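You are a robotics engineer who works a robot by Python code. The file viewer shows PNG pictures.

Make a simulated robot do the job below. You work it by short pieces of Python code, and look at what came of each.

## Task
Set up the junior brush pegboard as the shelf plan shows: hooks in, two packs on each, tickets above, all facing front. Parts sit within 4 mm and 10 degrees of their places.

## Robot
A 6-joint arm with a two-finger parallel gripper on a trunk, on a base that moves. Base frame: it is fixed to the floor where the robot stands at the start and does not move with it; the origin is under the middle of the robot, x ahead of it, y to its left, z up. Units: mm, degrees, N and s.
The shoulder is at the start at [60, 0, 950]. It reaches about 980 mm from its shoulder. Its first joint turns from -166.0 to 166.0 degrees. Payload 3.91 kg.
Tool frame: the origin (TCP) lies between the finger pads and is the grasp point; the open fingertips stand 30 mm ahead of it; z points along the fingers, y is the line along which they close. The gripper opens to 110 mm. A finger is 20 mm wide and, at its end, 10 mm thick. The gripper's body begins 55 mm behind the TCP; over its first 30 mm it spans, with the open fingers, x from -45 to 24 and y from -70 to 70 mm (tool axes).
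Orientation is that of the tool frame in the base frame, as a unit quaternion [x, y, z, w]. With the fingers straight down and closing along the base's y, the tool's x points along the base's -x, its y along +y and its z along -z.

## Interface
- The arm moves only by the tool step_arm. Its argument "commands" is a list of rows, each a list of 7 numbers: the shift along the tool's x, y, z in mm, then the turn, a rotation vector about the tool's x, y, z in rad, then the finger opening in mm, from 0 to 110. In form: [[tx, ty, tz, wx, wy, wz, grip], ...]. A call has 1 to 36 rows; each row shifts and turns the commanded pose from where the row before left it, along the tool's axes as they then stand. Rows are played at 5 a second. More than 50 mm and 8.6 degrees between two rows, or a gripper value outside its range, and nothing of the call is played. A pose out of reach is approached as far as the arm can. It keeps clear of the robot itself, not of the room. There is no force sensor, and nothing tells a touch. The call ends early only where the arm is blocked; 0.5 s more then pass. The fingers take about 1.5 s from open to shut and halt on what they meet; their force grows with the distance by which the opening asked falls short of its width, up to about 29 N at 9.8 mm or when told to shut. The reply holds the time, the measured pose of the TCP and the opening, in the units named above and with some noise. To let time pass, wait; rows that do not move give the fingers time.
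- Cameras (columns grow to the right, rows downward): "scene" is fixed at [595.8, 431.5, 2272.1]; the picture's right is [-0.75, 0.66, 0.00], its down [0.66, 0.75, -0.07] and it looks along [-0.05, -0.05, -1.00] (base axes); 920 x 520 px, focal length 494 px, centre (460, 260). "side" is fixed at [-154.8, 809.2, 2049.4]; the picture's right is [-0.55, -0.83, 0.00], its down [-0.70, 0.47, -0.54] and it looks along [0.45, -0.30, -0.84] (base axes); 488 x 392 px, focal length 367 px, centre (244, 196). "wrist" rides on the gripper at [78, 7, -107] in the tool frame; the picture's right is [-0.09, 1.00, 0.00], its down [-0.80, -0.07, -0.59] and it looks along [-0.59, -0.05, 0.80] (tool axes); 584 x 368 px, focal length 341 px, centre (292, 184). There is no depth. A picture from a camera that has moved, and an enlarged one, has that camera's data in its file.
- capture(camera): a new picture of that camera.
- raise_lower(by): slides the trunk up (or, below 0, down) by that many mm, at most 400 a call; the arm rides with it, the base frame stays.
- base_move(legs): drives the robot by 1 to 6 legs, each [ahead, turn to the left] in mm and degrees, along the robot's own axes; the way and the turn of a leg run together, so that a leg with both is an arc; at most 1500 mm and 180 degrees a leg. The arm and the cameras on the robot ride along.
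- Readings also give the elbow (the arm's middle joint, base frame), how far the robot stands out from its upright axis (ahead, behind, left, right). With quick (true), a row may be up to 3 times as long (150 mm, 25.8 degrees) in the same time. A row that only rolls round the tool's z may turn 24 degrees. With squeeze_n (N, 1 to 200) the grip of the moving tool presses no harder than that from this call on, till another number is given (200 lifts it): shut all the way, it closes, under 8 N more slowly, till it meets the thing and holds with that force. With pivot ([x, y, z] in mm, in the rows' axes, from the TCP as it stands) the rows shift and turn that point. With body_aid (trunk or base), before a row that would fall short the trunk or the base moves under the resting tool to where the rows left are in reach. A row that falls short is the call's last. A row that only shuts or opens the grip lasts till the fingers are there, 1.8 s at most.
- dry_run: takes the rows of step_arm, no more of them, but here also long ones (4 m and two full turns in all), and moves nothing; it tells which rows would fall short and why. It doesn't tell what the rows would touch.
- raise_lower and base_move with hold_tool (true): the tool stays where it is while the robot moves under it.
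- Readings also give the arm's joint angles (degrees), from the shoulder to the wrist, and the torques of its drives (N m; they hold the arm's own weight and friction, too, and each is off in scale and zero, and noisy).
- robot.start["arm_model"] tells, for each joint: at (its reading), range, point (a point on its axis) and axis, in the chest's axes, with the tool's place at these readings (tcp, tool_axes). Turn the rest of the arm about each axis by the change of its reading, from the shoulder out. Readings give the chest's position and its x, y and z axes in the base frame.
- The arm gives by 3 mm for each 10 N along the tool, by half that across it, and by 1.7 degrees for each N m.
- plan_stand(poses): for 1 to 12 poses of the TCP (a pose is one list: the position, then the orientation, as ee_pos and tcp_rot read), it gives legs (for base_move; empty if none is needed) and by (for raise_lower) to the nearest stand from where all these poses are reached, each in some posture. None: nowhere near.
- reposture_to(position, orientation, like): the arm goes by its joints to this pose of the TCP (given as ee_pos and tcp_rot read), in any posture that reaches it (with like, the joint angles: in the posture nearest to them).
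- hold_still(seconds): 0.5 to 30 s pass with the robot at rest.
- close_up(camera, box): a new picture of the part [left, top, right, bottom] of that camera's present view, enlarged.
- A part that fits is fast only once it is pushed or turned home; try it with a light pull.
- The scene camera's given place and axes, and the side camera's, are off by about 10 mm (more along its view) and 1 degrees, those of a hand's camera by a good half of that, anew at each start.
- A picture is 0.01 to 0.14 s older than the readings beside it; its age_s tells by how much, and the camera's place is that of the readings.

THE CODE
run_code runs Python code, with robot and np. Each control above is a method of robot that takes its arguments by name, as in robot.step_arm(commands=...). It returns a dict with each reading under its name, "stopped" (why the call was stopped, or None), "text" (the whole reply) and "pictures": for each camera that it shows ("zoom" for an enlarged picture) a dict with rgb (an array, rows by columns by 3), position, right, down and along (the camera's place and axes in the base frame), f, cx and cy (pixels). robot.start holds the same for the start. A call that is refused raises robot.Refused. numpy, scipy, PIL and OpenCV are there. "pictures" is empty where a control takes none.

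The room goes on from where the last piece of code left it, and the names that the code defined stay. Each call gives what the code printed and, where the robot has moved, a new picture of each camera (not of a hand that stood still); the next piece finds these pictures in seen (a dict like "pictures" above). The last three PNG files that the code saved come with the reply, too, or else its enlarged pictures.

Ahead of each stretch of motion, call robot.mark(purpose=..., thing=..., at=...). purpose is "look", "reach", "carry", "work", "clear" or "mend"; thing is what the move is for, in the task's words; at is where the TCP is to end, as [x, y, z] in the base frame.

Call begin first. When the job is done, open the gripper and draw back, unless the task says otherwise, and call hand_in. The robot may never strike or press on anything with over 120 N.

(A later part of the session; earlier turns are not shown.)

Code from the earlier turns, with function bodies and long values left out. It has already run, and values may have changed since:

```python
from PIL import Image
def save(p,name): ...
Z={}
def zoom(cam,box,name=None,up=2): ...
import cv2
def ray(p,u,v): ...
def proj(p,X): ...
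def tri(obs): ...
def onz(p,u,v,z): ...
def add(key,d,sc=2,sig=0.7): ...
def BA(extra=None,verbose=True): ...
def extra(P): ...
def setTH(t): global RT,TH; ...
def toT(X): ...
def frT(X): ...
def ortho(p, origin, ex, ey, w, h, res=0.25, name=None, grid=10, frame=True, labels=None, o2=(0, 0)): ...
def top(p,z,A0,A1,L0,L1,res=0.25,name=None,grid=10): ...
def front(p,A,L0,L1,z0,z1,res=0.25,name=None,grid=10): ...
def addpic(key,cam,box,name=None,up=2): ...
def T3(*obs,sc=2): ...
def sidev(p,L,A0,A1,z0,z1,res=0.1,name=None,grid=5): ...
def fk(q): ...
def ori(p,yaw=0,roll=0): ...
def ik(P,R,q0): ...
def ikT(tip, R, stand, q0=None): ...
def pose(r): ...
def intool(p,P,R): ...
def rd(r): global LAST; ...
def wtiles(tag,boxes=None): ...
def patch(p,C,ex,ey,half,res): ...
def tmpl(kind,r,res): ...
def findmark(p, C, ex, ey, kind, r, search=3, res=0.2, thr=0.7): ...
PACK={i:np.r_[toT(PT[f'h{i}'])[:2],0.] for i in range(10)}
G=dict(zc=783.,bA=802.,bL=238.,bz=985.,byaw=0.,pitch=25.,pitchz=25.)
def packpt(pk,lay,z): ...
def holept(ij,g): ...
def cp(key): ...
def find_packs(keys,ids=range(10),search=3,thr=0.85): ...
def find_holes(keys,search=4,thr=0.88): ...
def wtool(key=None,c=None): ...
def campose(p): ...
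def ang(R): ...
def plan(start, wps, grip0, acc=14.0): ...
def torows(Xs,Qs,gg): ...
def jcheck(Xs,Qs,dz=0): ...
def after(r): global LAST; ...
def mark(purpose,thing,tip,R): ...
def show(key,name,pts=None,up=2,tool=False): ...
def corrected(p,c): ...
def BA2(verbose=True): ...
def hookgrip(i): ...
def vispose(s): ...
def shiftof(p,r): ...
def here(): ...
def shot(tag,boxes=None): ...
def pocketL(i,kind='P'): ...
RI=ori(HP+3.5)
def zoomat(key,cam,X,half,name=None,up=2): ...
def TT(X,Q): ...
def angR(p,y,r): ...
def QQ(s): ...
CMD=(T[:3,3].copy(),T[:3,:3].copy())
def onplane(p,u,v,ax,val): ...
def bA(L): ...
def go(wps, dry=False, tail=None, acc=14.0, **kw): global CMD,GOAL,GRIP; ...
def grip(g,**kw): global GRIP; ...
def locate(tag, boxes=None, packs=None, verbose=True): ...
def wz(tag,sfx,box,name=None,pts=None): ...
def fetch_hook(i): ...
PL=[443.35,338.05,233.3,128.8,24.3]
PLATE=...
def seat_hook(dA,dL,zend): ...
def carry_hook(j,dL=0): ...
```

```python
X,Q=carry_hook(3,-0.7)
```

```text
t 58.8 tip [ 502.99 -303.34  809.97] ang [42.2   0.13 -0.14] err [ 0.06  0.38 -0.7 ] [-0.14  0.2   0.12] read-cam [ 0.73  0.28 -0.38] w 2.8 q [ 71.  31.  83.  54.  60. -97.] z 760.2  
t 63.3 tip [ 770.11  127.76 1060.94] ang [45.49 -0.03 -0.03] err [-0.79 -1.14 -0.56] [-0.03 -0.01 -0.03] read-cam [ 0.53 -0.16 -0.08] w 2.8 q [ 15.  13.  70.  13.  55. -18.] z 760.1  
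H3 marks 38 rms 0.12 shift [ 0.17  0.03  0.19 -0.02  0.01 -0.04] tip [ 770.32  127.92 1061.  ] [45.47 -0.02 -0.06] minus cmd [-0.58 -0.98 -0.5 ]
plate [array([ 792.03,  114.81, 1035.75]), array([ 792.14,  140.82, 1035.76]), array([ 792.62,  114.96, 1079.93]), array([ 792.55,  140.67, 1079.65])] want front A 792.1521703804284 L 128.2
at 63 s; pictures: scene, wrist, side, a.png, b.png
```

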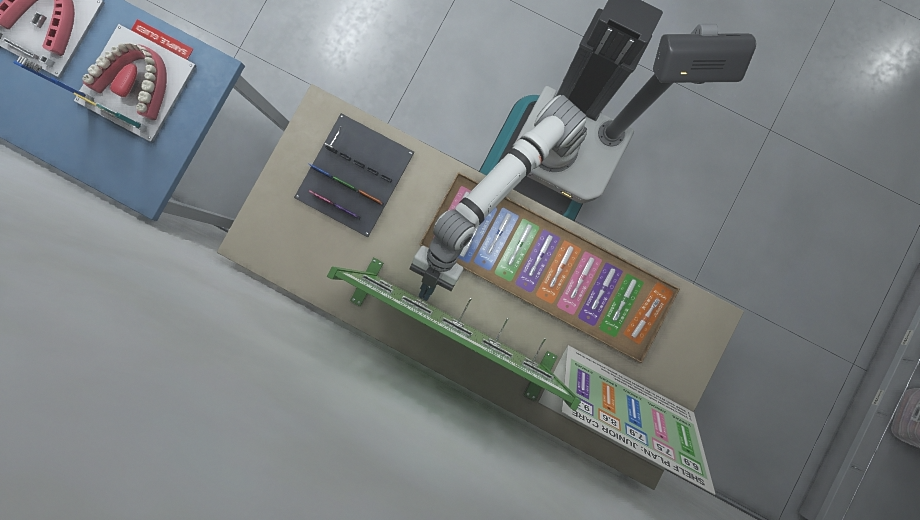

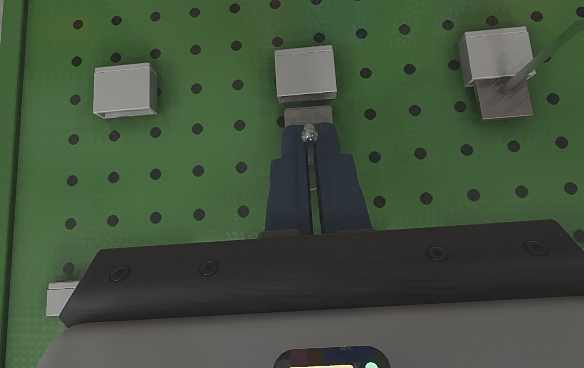

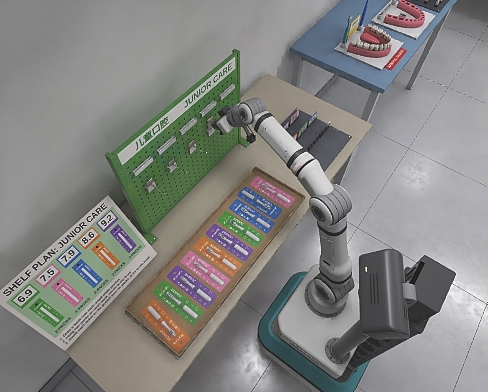

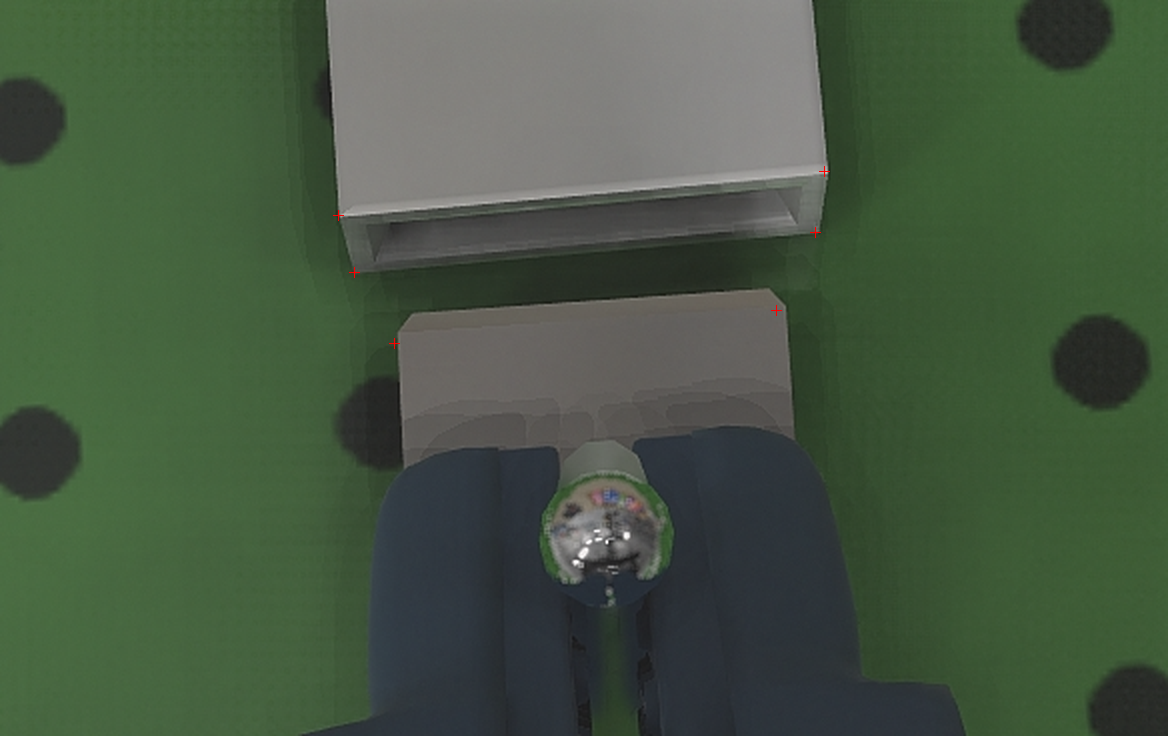

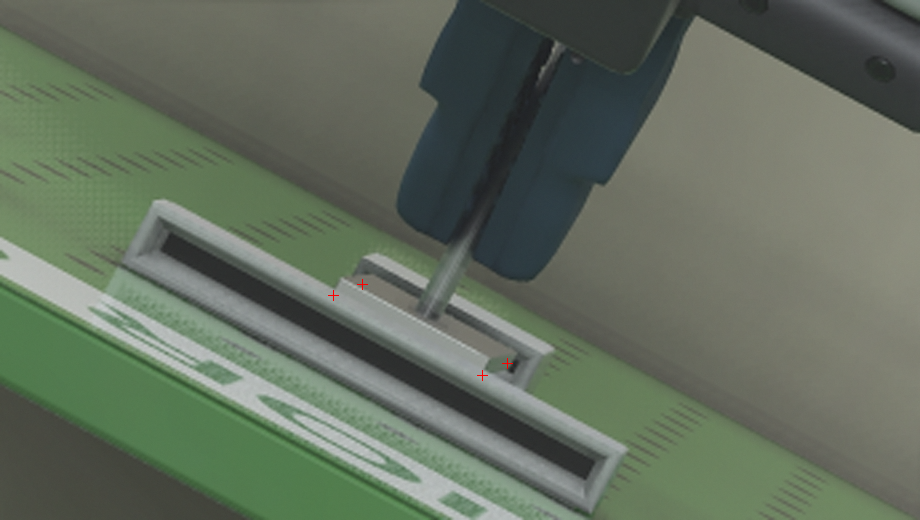

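```python
seat_hook(3.0,0,1028.4)
```

```text
t 64.9 tip [ 773.75  128.64 1030.34] ang [44.84  0.03 -0.18] err [-0.15 -0.26  1.94] [-0.18 -0.66  0.03] read-cam [ 0.17 -0.18 -0.1 ] w 2.8 q [ 15.  12.  76.  14.  49. -20.] z 760.2  
Hs marks 43 rms 0.17 shift [-0.27  0.27 -0.97  0.19 -0.05  0.08] tip [ 772.68  128.32 1030.22] [45.03 -0.03 -0.1 ] minus cmd [-1.23 -0.58  1.82]
[0.32, -14.06, -0.23, -7.4, 0.1, -0.17, 0.06] [1.01, -16.58, -0.03, -9.29, 0.28, -0.85, -0.01]
at 65 s; pictures: scene, wrist, side, a.png
```

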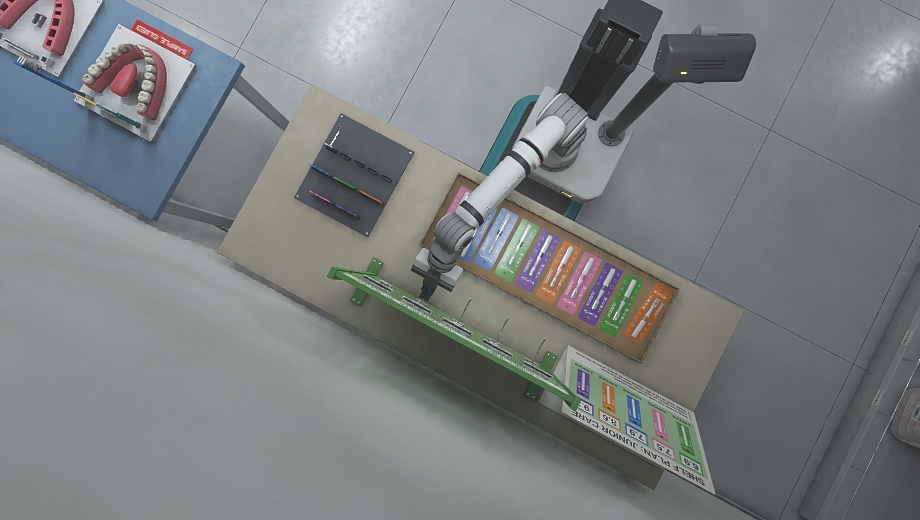

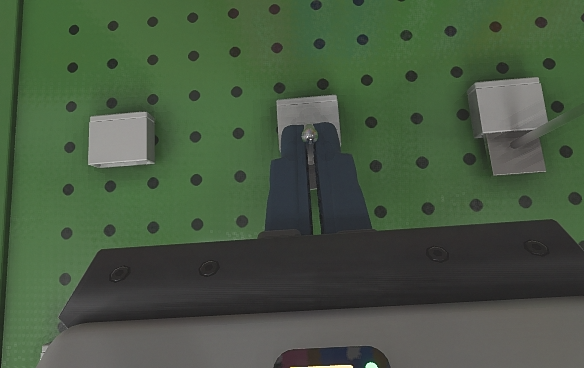

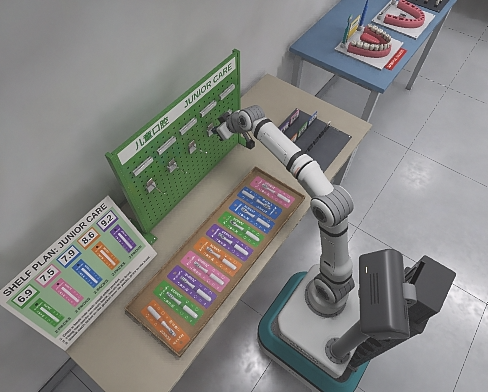

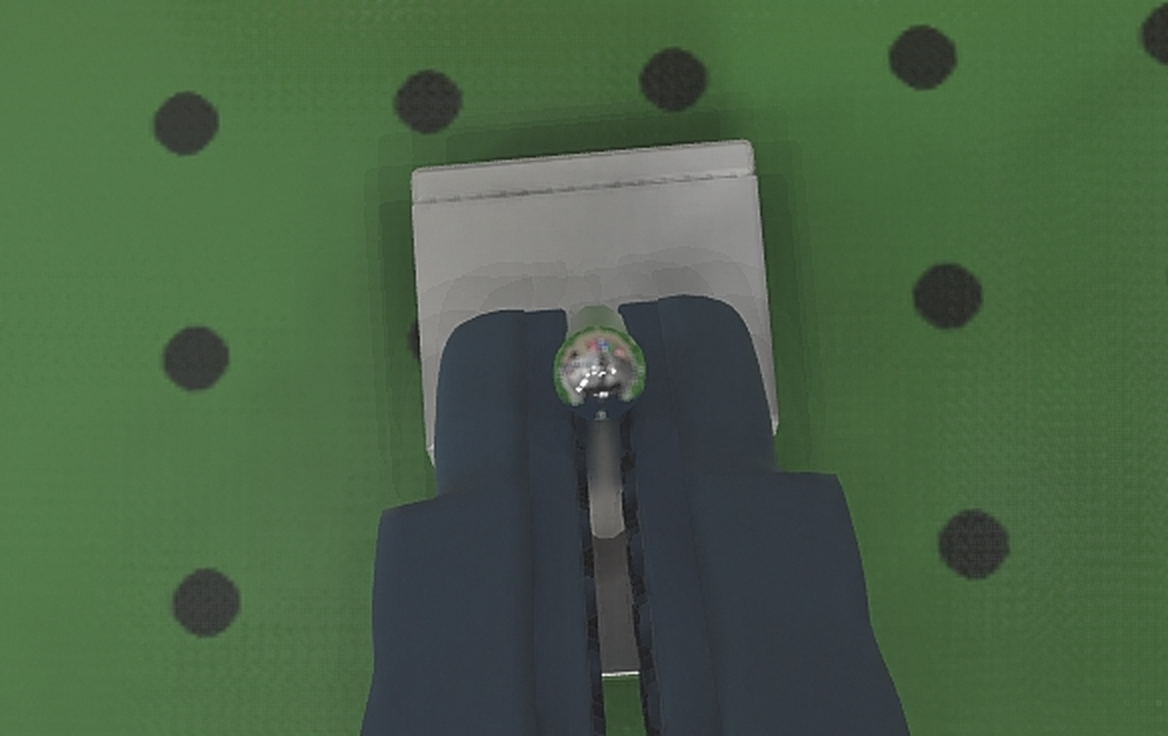

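```python
BM=np.array([-0.5,-0.5,-1.3])
fetch_hook(0)
```

```text
t 65.7 tip [ 773.73  128.83 1026.86] ang [45.69  0.08  0.11] err [-0.17 -0.07 -1.54] [0.11 0.19 0.08] read-cam [ 0.05  0.05 -0.5 ] w 14.8 q [ 15.  12.  75.  14.  50. -20.] z 760.1  
t 70.5 tip [ 499.91 -352.32  809.89] ang [41.7  -0.16 -0.16] err [-1.63 -0.86 -0.28] [-0.16 -0.3  -0.16] read-cam [ 0.08  0.08 -0.56] w 15.9 q [ 73.  37.  72.  52.  64. -94.] z 760.1
at 71 s; pictures: scene, wrist, side, a.png
```

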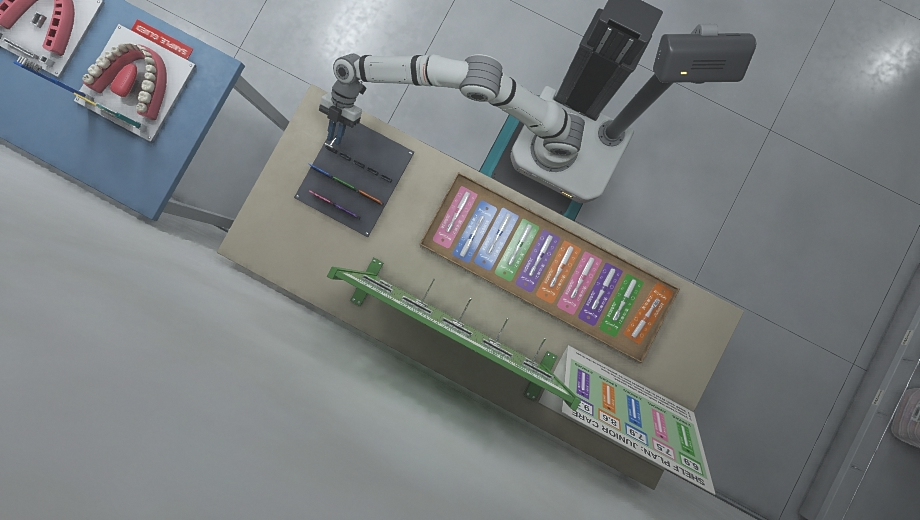

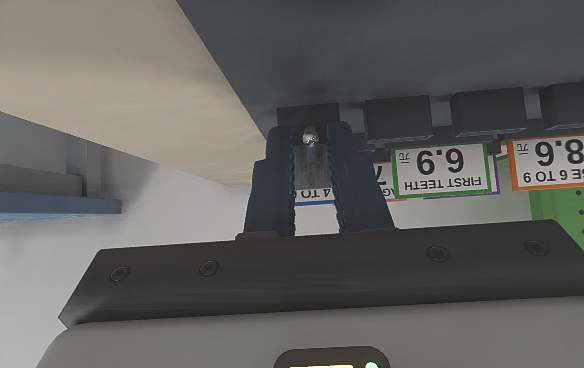

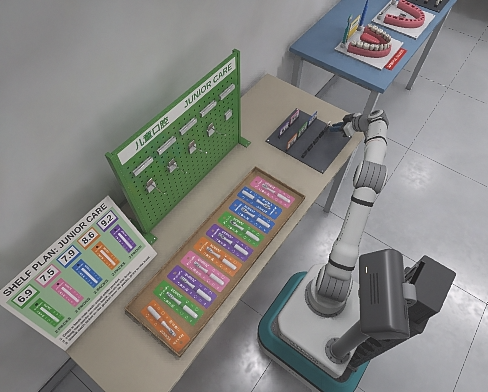

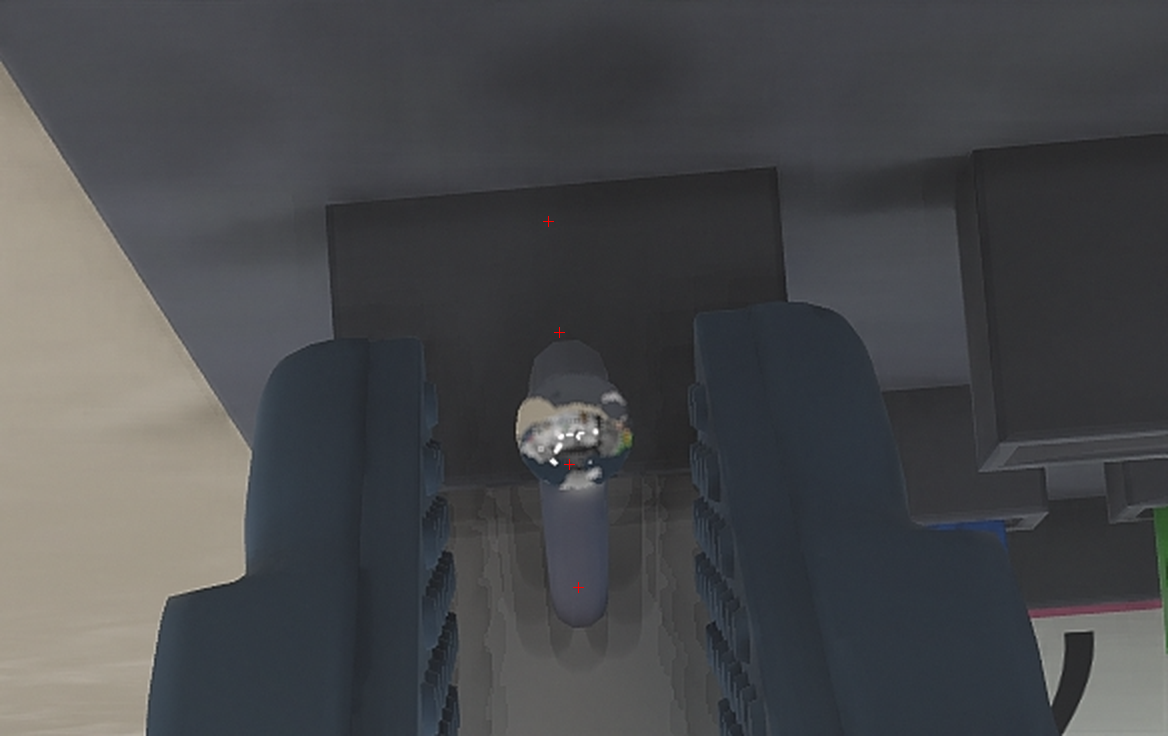

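```python
X,Q=carry_hook(4)
```

```text
t 71.3 tip [ 499.89 -352.32  809.87] ang [41.71 -0.14 -0.17] err [-1.65 -0.87 -0.3 ] [-0.17 -0.29 -0.14] read-cam [ 0.1   0.07 -0.54] w 2.6 q [ 73.  38.  72.  52.  64. -94.] z 760.2  
t 75.6 tip [ 769.2    23.76 1059.55] ang [45.55  0.04  0.09] err [-1.5  -0.14 -1.95] [0.09 0.05 0.04] read-cam [-0.23 -0.17 -0.5 ] w 2.6 q [ 27.  19.  61.  21.  60. -30.] z 760.2  
H4 marks 19 rms 0.15 shift [-0.53  0.02  0.37 -0.01 -0.01 -0.08] tip [ 769.54   23.15 1059.5 ] [45.54  0.05  0.01] minus cmd [-1.16 -0.75 -2.  ]
plate [array([ 791.23,   10.1 , 1034.21]), array([ 791.31,   36.11, 1034.25]), array([ 791.87,   10.19, 1078.39]), array([ 791.78,   35.91, 1078.14])] want front A 791.953060858386 L 23.2
at 76 s; pictures: scene, wrist, side, a.png, b.png
```

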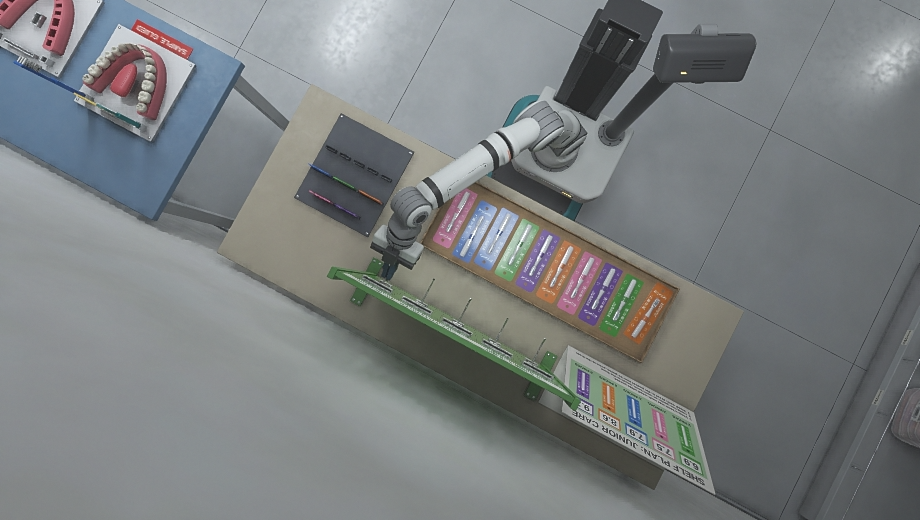

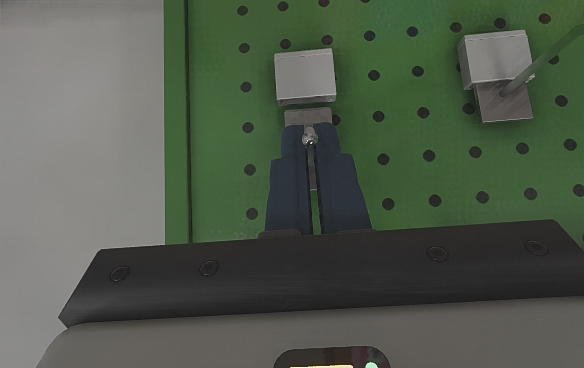

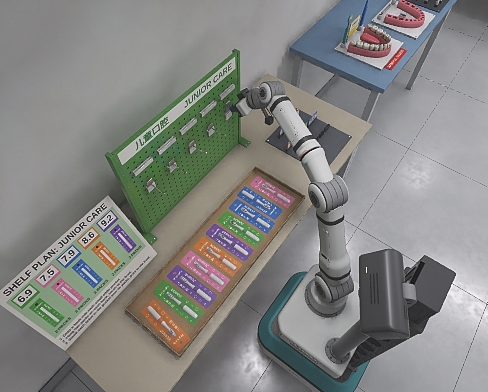

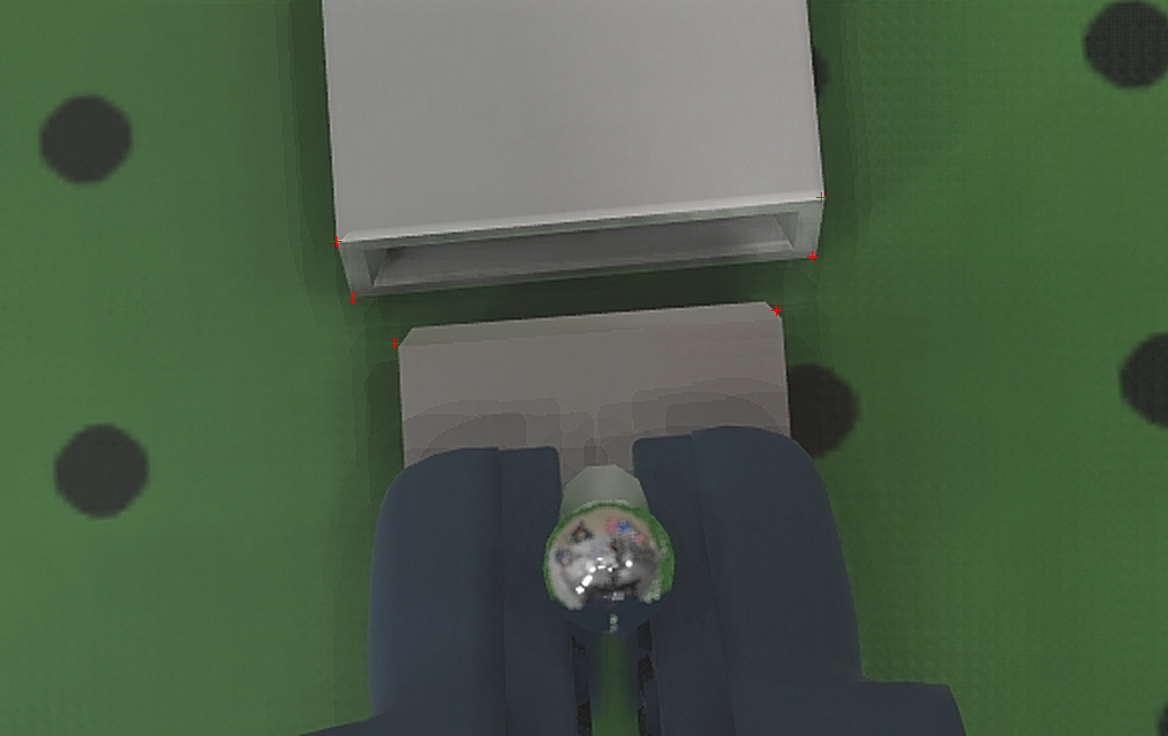

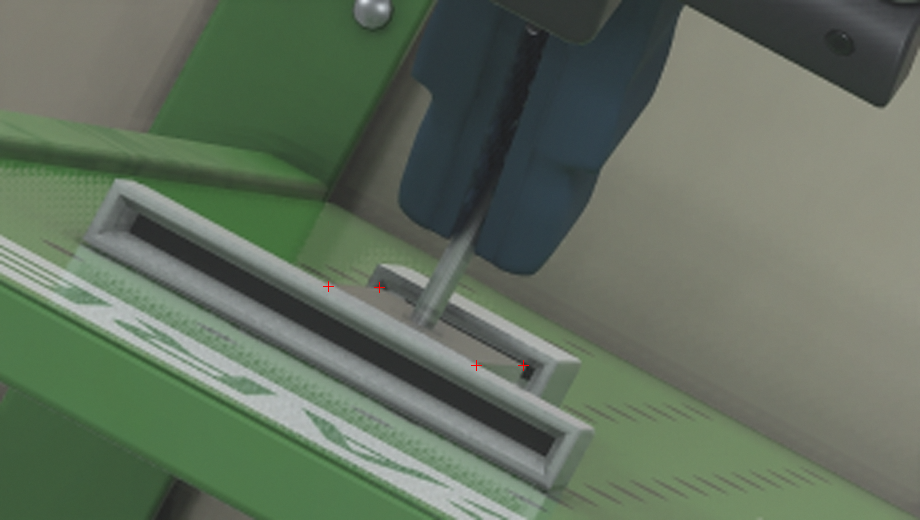

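```python
seat_hook(0.6,-0.1,1029.3)
```

```text
t 77.1 tip [ 771.07   23.94 1030.24] ang [44.93  0.11 -0.12] err [-0.24  0.14  0.94] [-0.12 -0.57  0.11] read-cam [ 0.02  0.01 -0.78] w 2.6 q [ 27.  18.  68.  22.  55. -33.] z 760.2  
Hs marks 23 rms 0.27 shift [-1.21  0.46 -1.24  0.24 -0.    0.16] tip [ 769.65   22.86 1030.14] [45.17  0.09  0.05] minus cmd [-1.65 -0.94  0.84]
[1.83, -16.06, -0.41, -7.6, -0.19, 0.3, 0.06] [1.13, -18.68, -0.07, -8.94, 0.41, -0.74, 0.0]
at 77 s; pictures: scene, wrist, side, a.png
```

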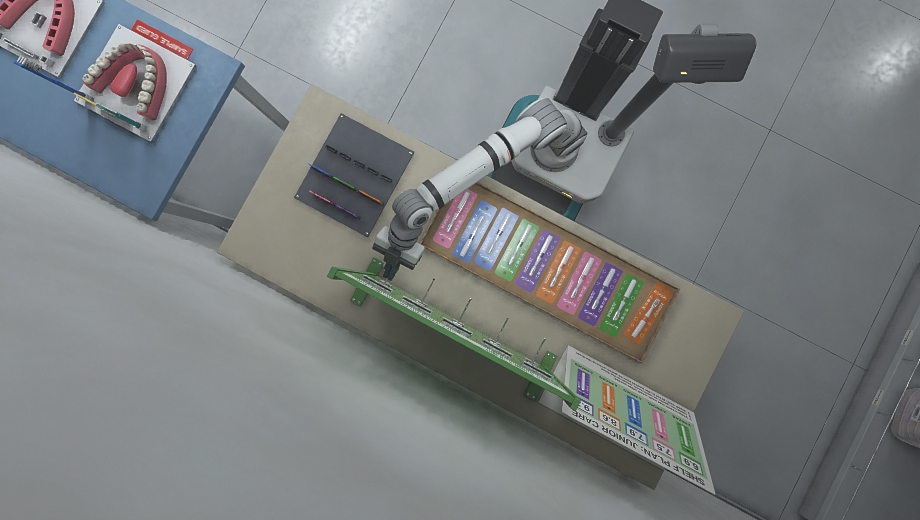

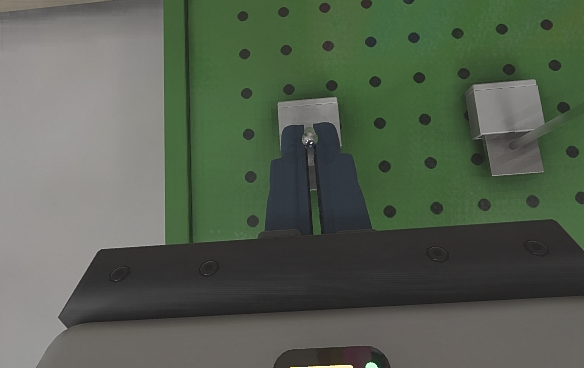

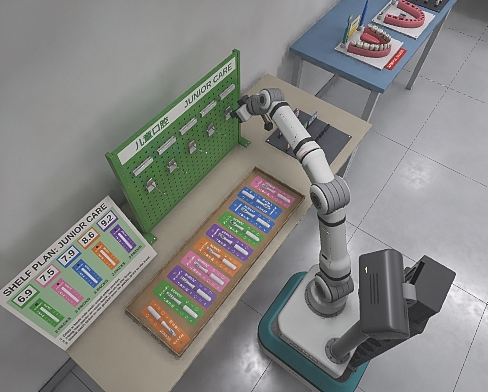

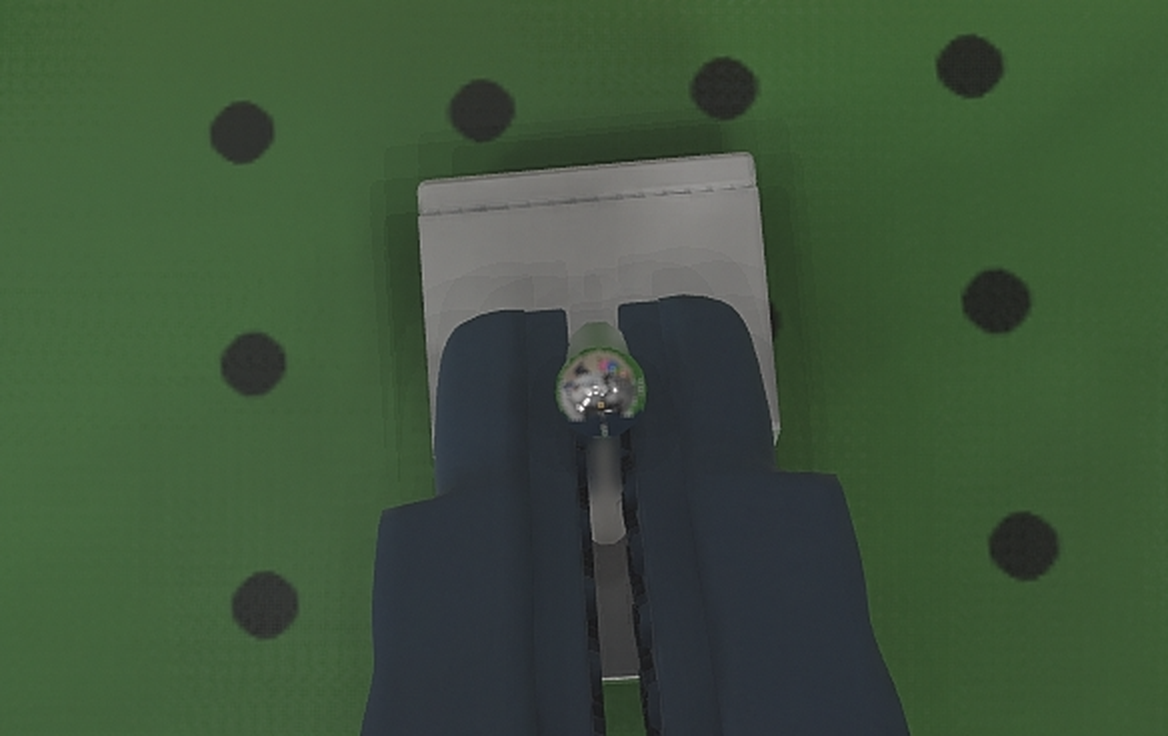

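```python
addpic('bl_s','side',[222,205,272,245]);addpic('bl_c','scene',[600,272,655,332])
im=top(cp('bl_s'),G['zc'],425,635,255,335,0.15);im2=top(cp('bl_c'),G['zc'],425,635,608,688,0.15)
def enh(im):
    f=im.astype(np.float32);return np.clip(128+(f-cv2.GaussianBlur(f,(0,0),12))*4,0,255).astype(np.uint8)
Image.fromarray(np.rot90(np.hstack([im,enh(im)]))).save('a.png');Image.fromarray(np.rot90(np.hstack([im2,enh(im2)]))).save('b.png')
print(toT(cp('bl_s')['position']),toT(cp('bl_c')['position']),PACK)
Image.fromarray(Z['W2_2']['rgb']).resize((1168,736),Image.LANCZOS).save('c.png')
```

```text
[ 130.76  810.01 2044.07] [ 707.77  207.79 2282.48] {0: array([607.87,  79.22,  -0.11]), 1: array([459.71, 153.33, 179.89]), 2: array([608.12, 221.21,  -0.13]), 3: array([608.26, 292.25,  -0.12]), 4: array([608.42, 363.25,  -0.12]), 5: array([608.54, 434.32,  -0.09]), 6: array([608.69, 505.18,  -0.14]), 7: array([608.85, 576.16,  -0.15]), 8: array([609.  , 647.22,  -0.12]), 9: array([433.19, 738.36, 173.65])}
at 77 s; pictures: a.png, b.png, c.png
```

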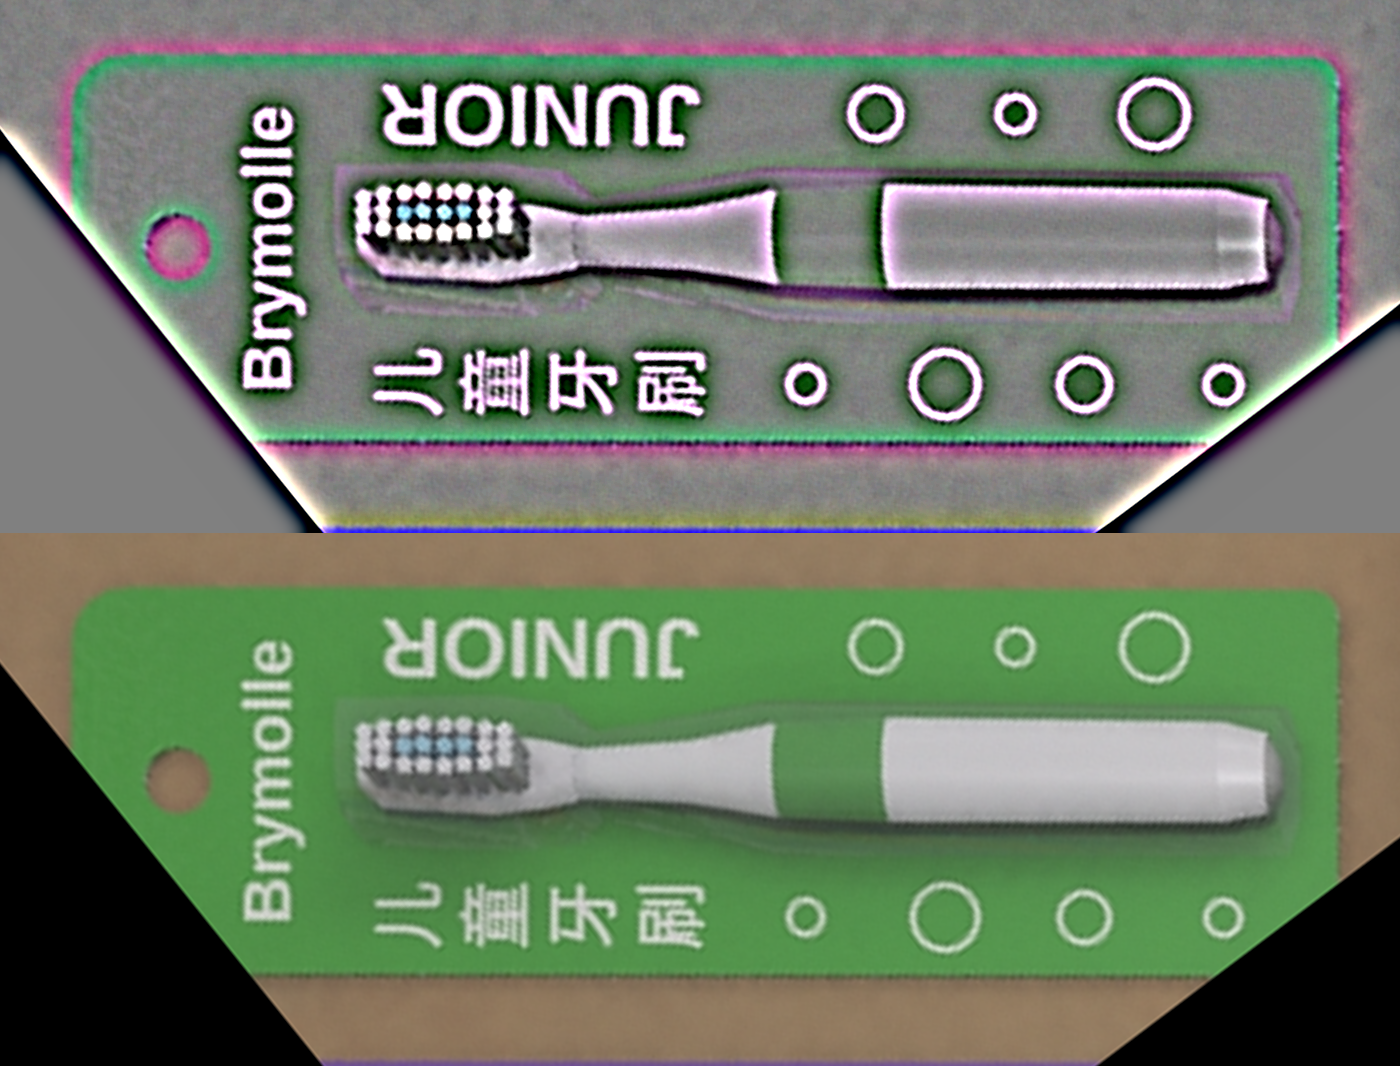

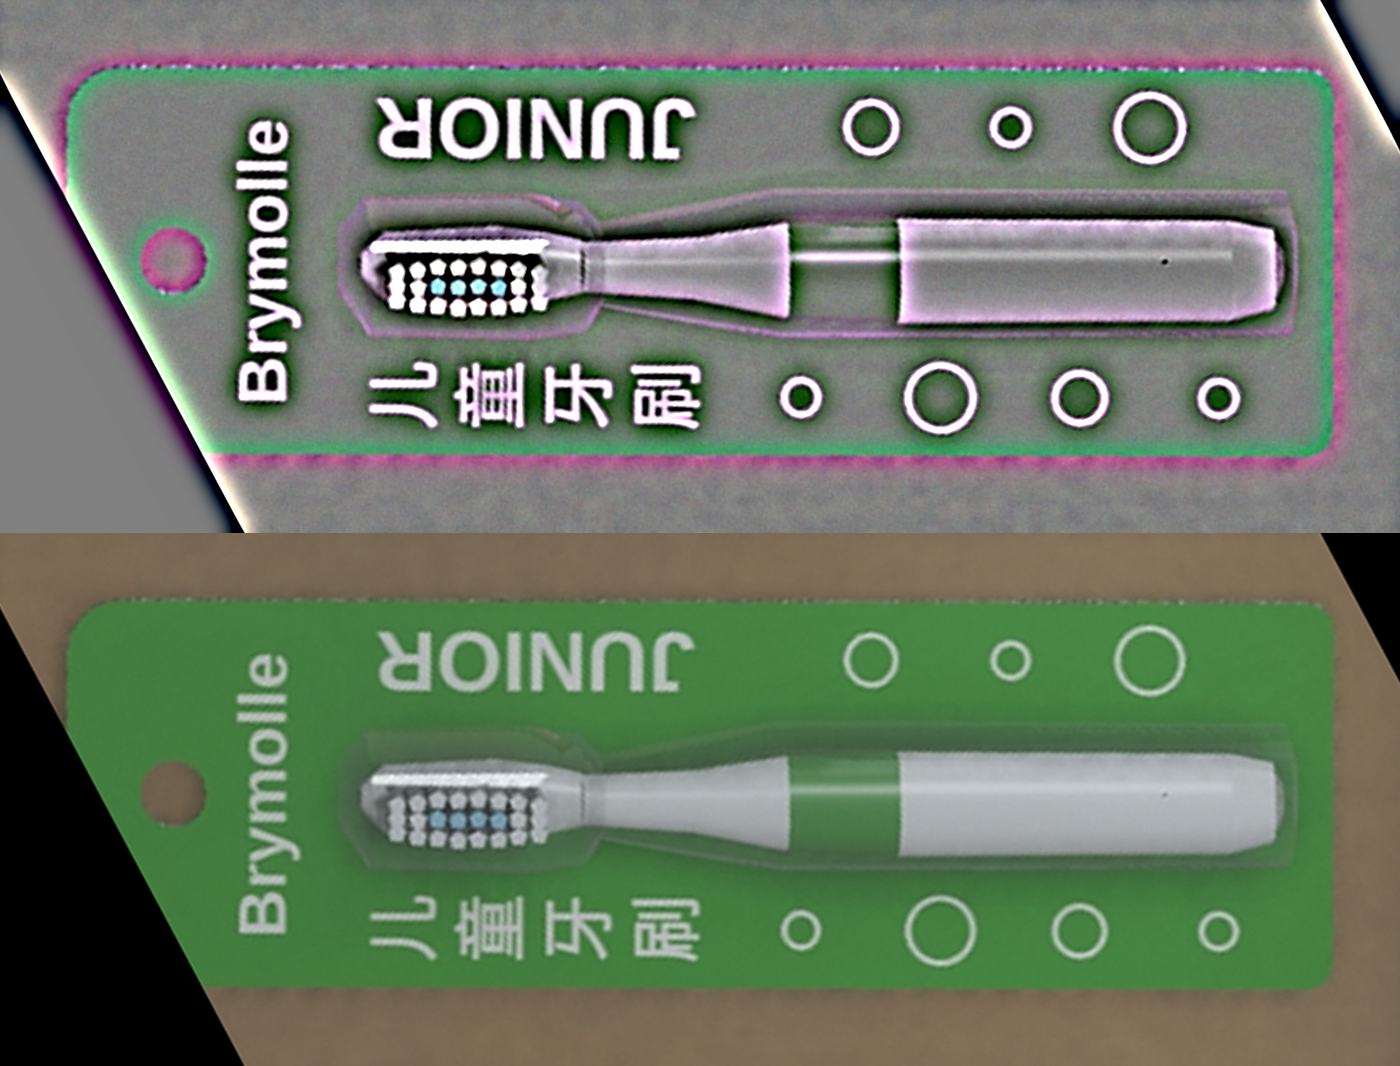

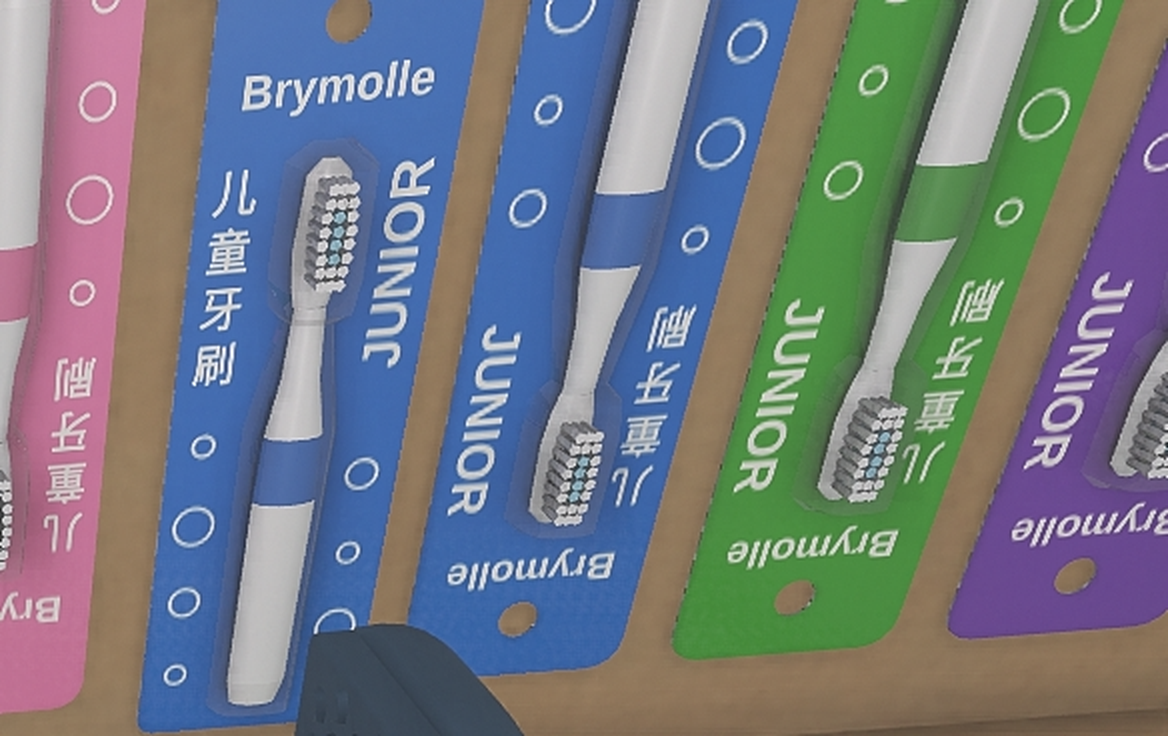

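```python
C=CMD[0].copy();e=np.array([660,90,1110.])
mark('clear','hook',e,ori(52));grip(15)
go([dict(p=C+[-62,0,58],R=ori(45.5),g=15,v=26,b=30),dict(p=e,R=ori(52),g=33)])
mark('reach','green pack',e-[0,0,170],ori(52))
r=robot.raise_lower(by=-170);CMD=(CMD[0]-[0,0,170],CMD[1]);GOAL=CMD;after(r)
X,Q=locate('W8',packs=range(10))
for j in range(5):
    zoomat(f'tip{j}_c','scene',[745,PL[j],1036],16);zoomat(f'tip{j}_s','side',[745,PL[j],1036],13)
def sheet(keys,name,cols=3,pts=None,scale=1):
    ims=[]
    for k in keys:
        show(k,'_t.png',pts,scale);ims.append(Image.open('_t.png').copy())
    w=max(i.width for i in ims);h=max(i.height for i in ims);S_=Image.new('RGB',(w*cols,h*((len(ims)+cols-1)//cols)))
    for n,i in enumerate(ims):S_.paste(i,(w*(n%cols),h*(n//cols)))
    S_.save(name)
    import os;os.remove('_t.png')
sheet([f'tip{j}_c' for j in range(5)],'a.png',2);sheet([f'tip{j}_s' for j in range(5)],'b.png',3)
```

```text
t 77.7 tip [ 769.54   21.92 1028.1 ] ang [45.36  0.1  -0.26] err [-1.76 -1.88 -1.2 ] [-0.26 -0.14  0.11] read-cam [-0.51  0.43 -0.26] w 14.8 q [ 27.  18.  68.  22.  55. -33.] z 760.1  
t 80.0 tip [ 658.44   88.51 1110.12] ang [52.29 -0.11 -0.01] err [-1.56 -1.49  0.12] [-0.01  0.29 -0.11] read-cam [-0.04 -0.22 -0.26] w 35.8 q [ 24.   5.  69.  15.  72. -24.] z 760.1  
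t 82.7 tip [658.19  88.67 939.85] ang [52.29 -0.12 -0.09] err [-1.81 -1.33 -0.15] [-0.09  0.29 -0.12] read-cam [ 0.18 -0.16 -0.09] w 32.8 q [ 24.   4.  70.  15.  71. -24.] z 592.2  
W8 marks 72 rms 0.07 shift [-0.51  0.33  0.05  0.   -0.09  0.07] tip [658.28  87.9  940.11] [52.3  -0.23 -0.05] minus cmd [-1.72 -2.1   0.11]
at 83 s; pictures: scene, wrist, side, a.png, b.png
```

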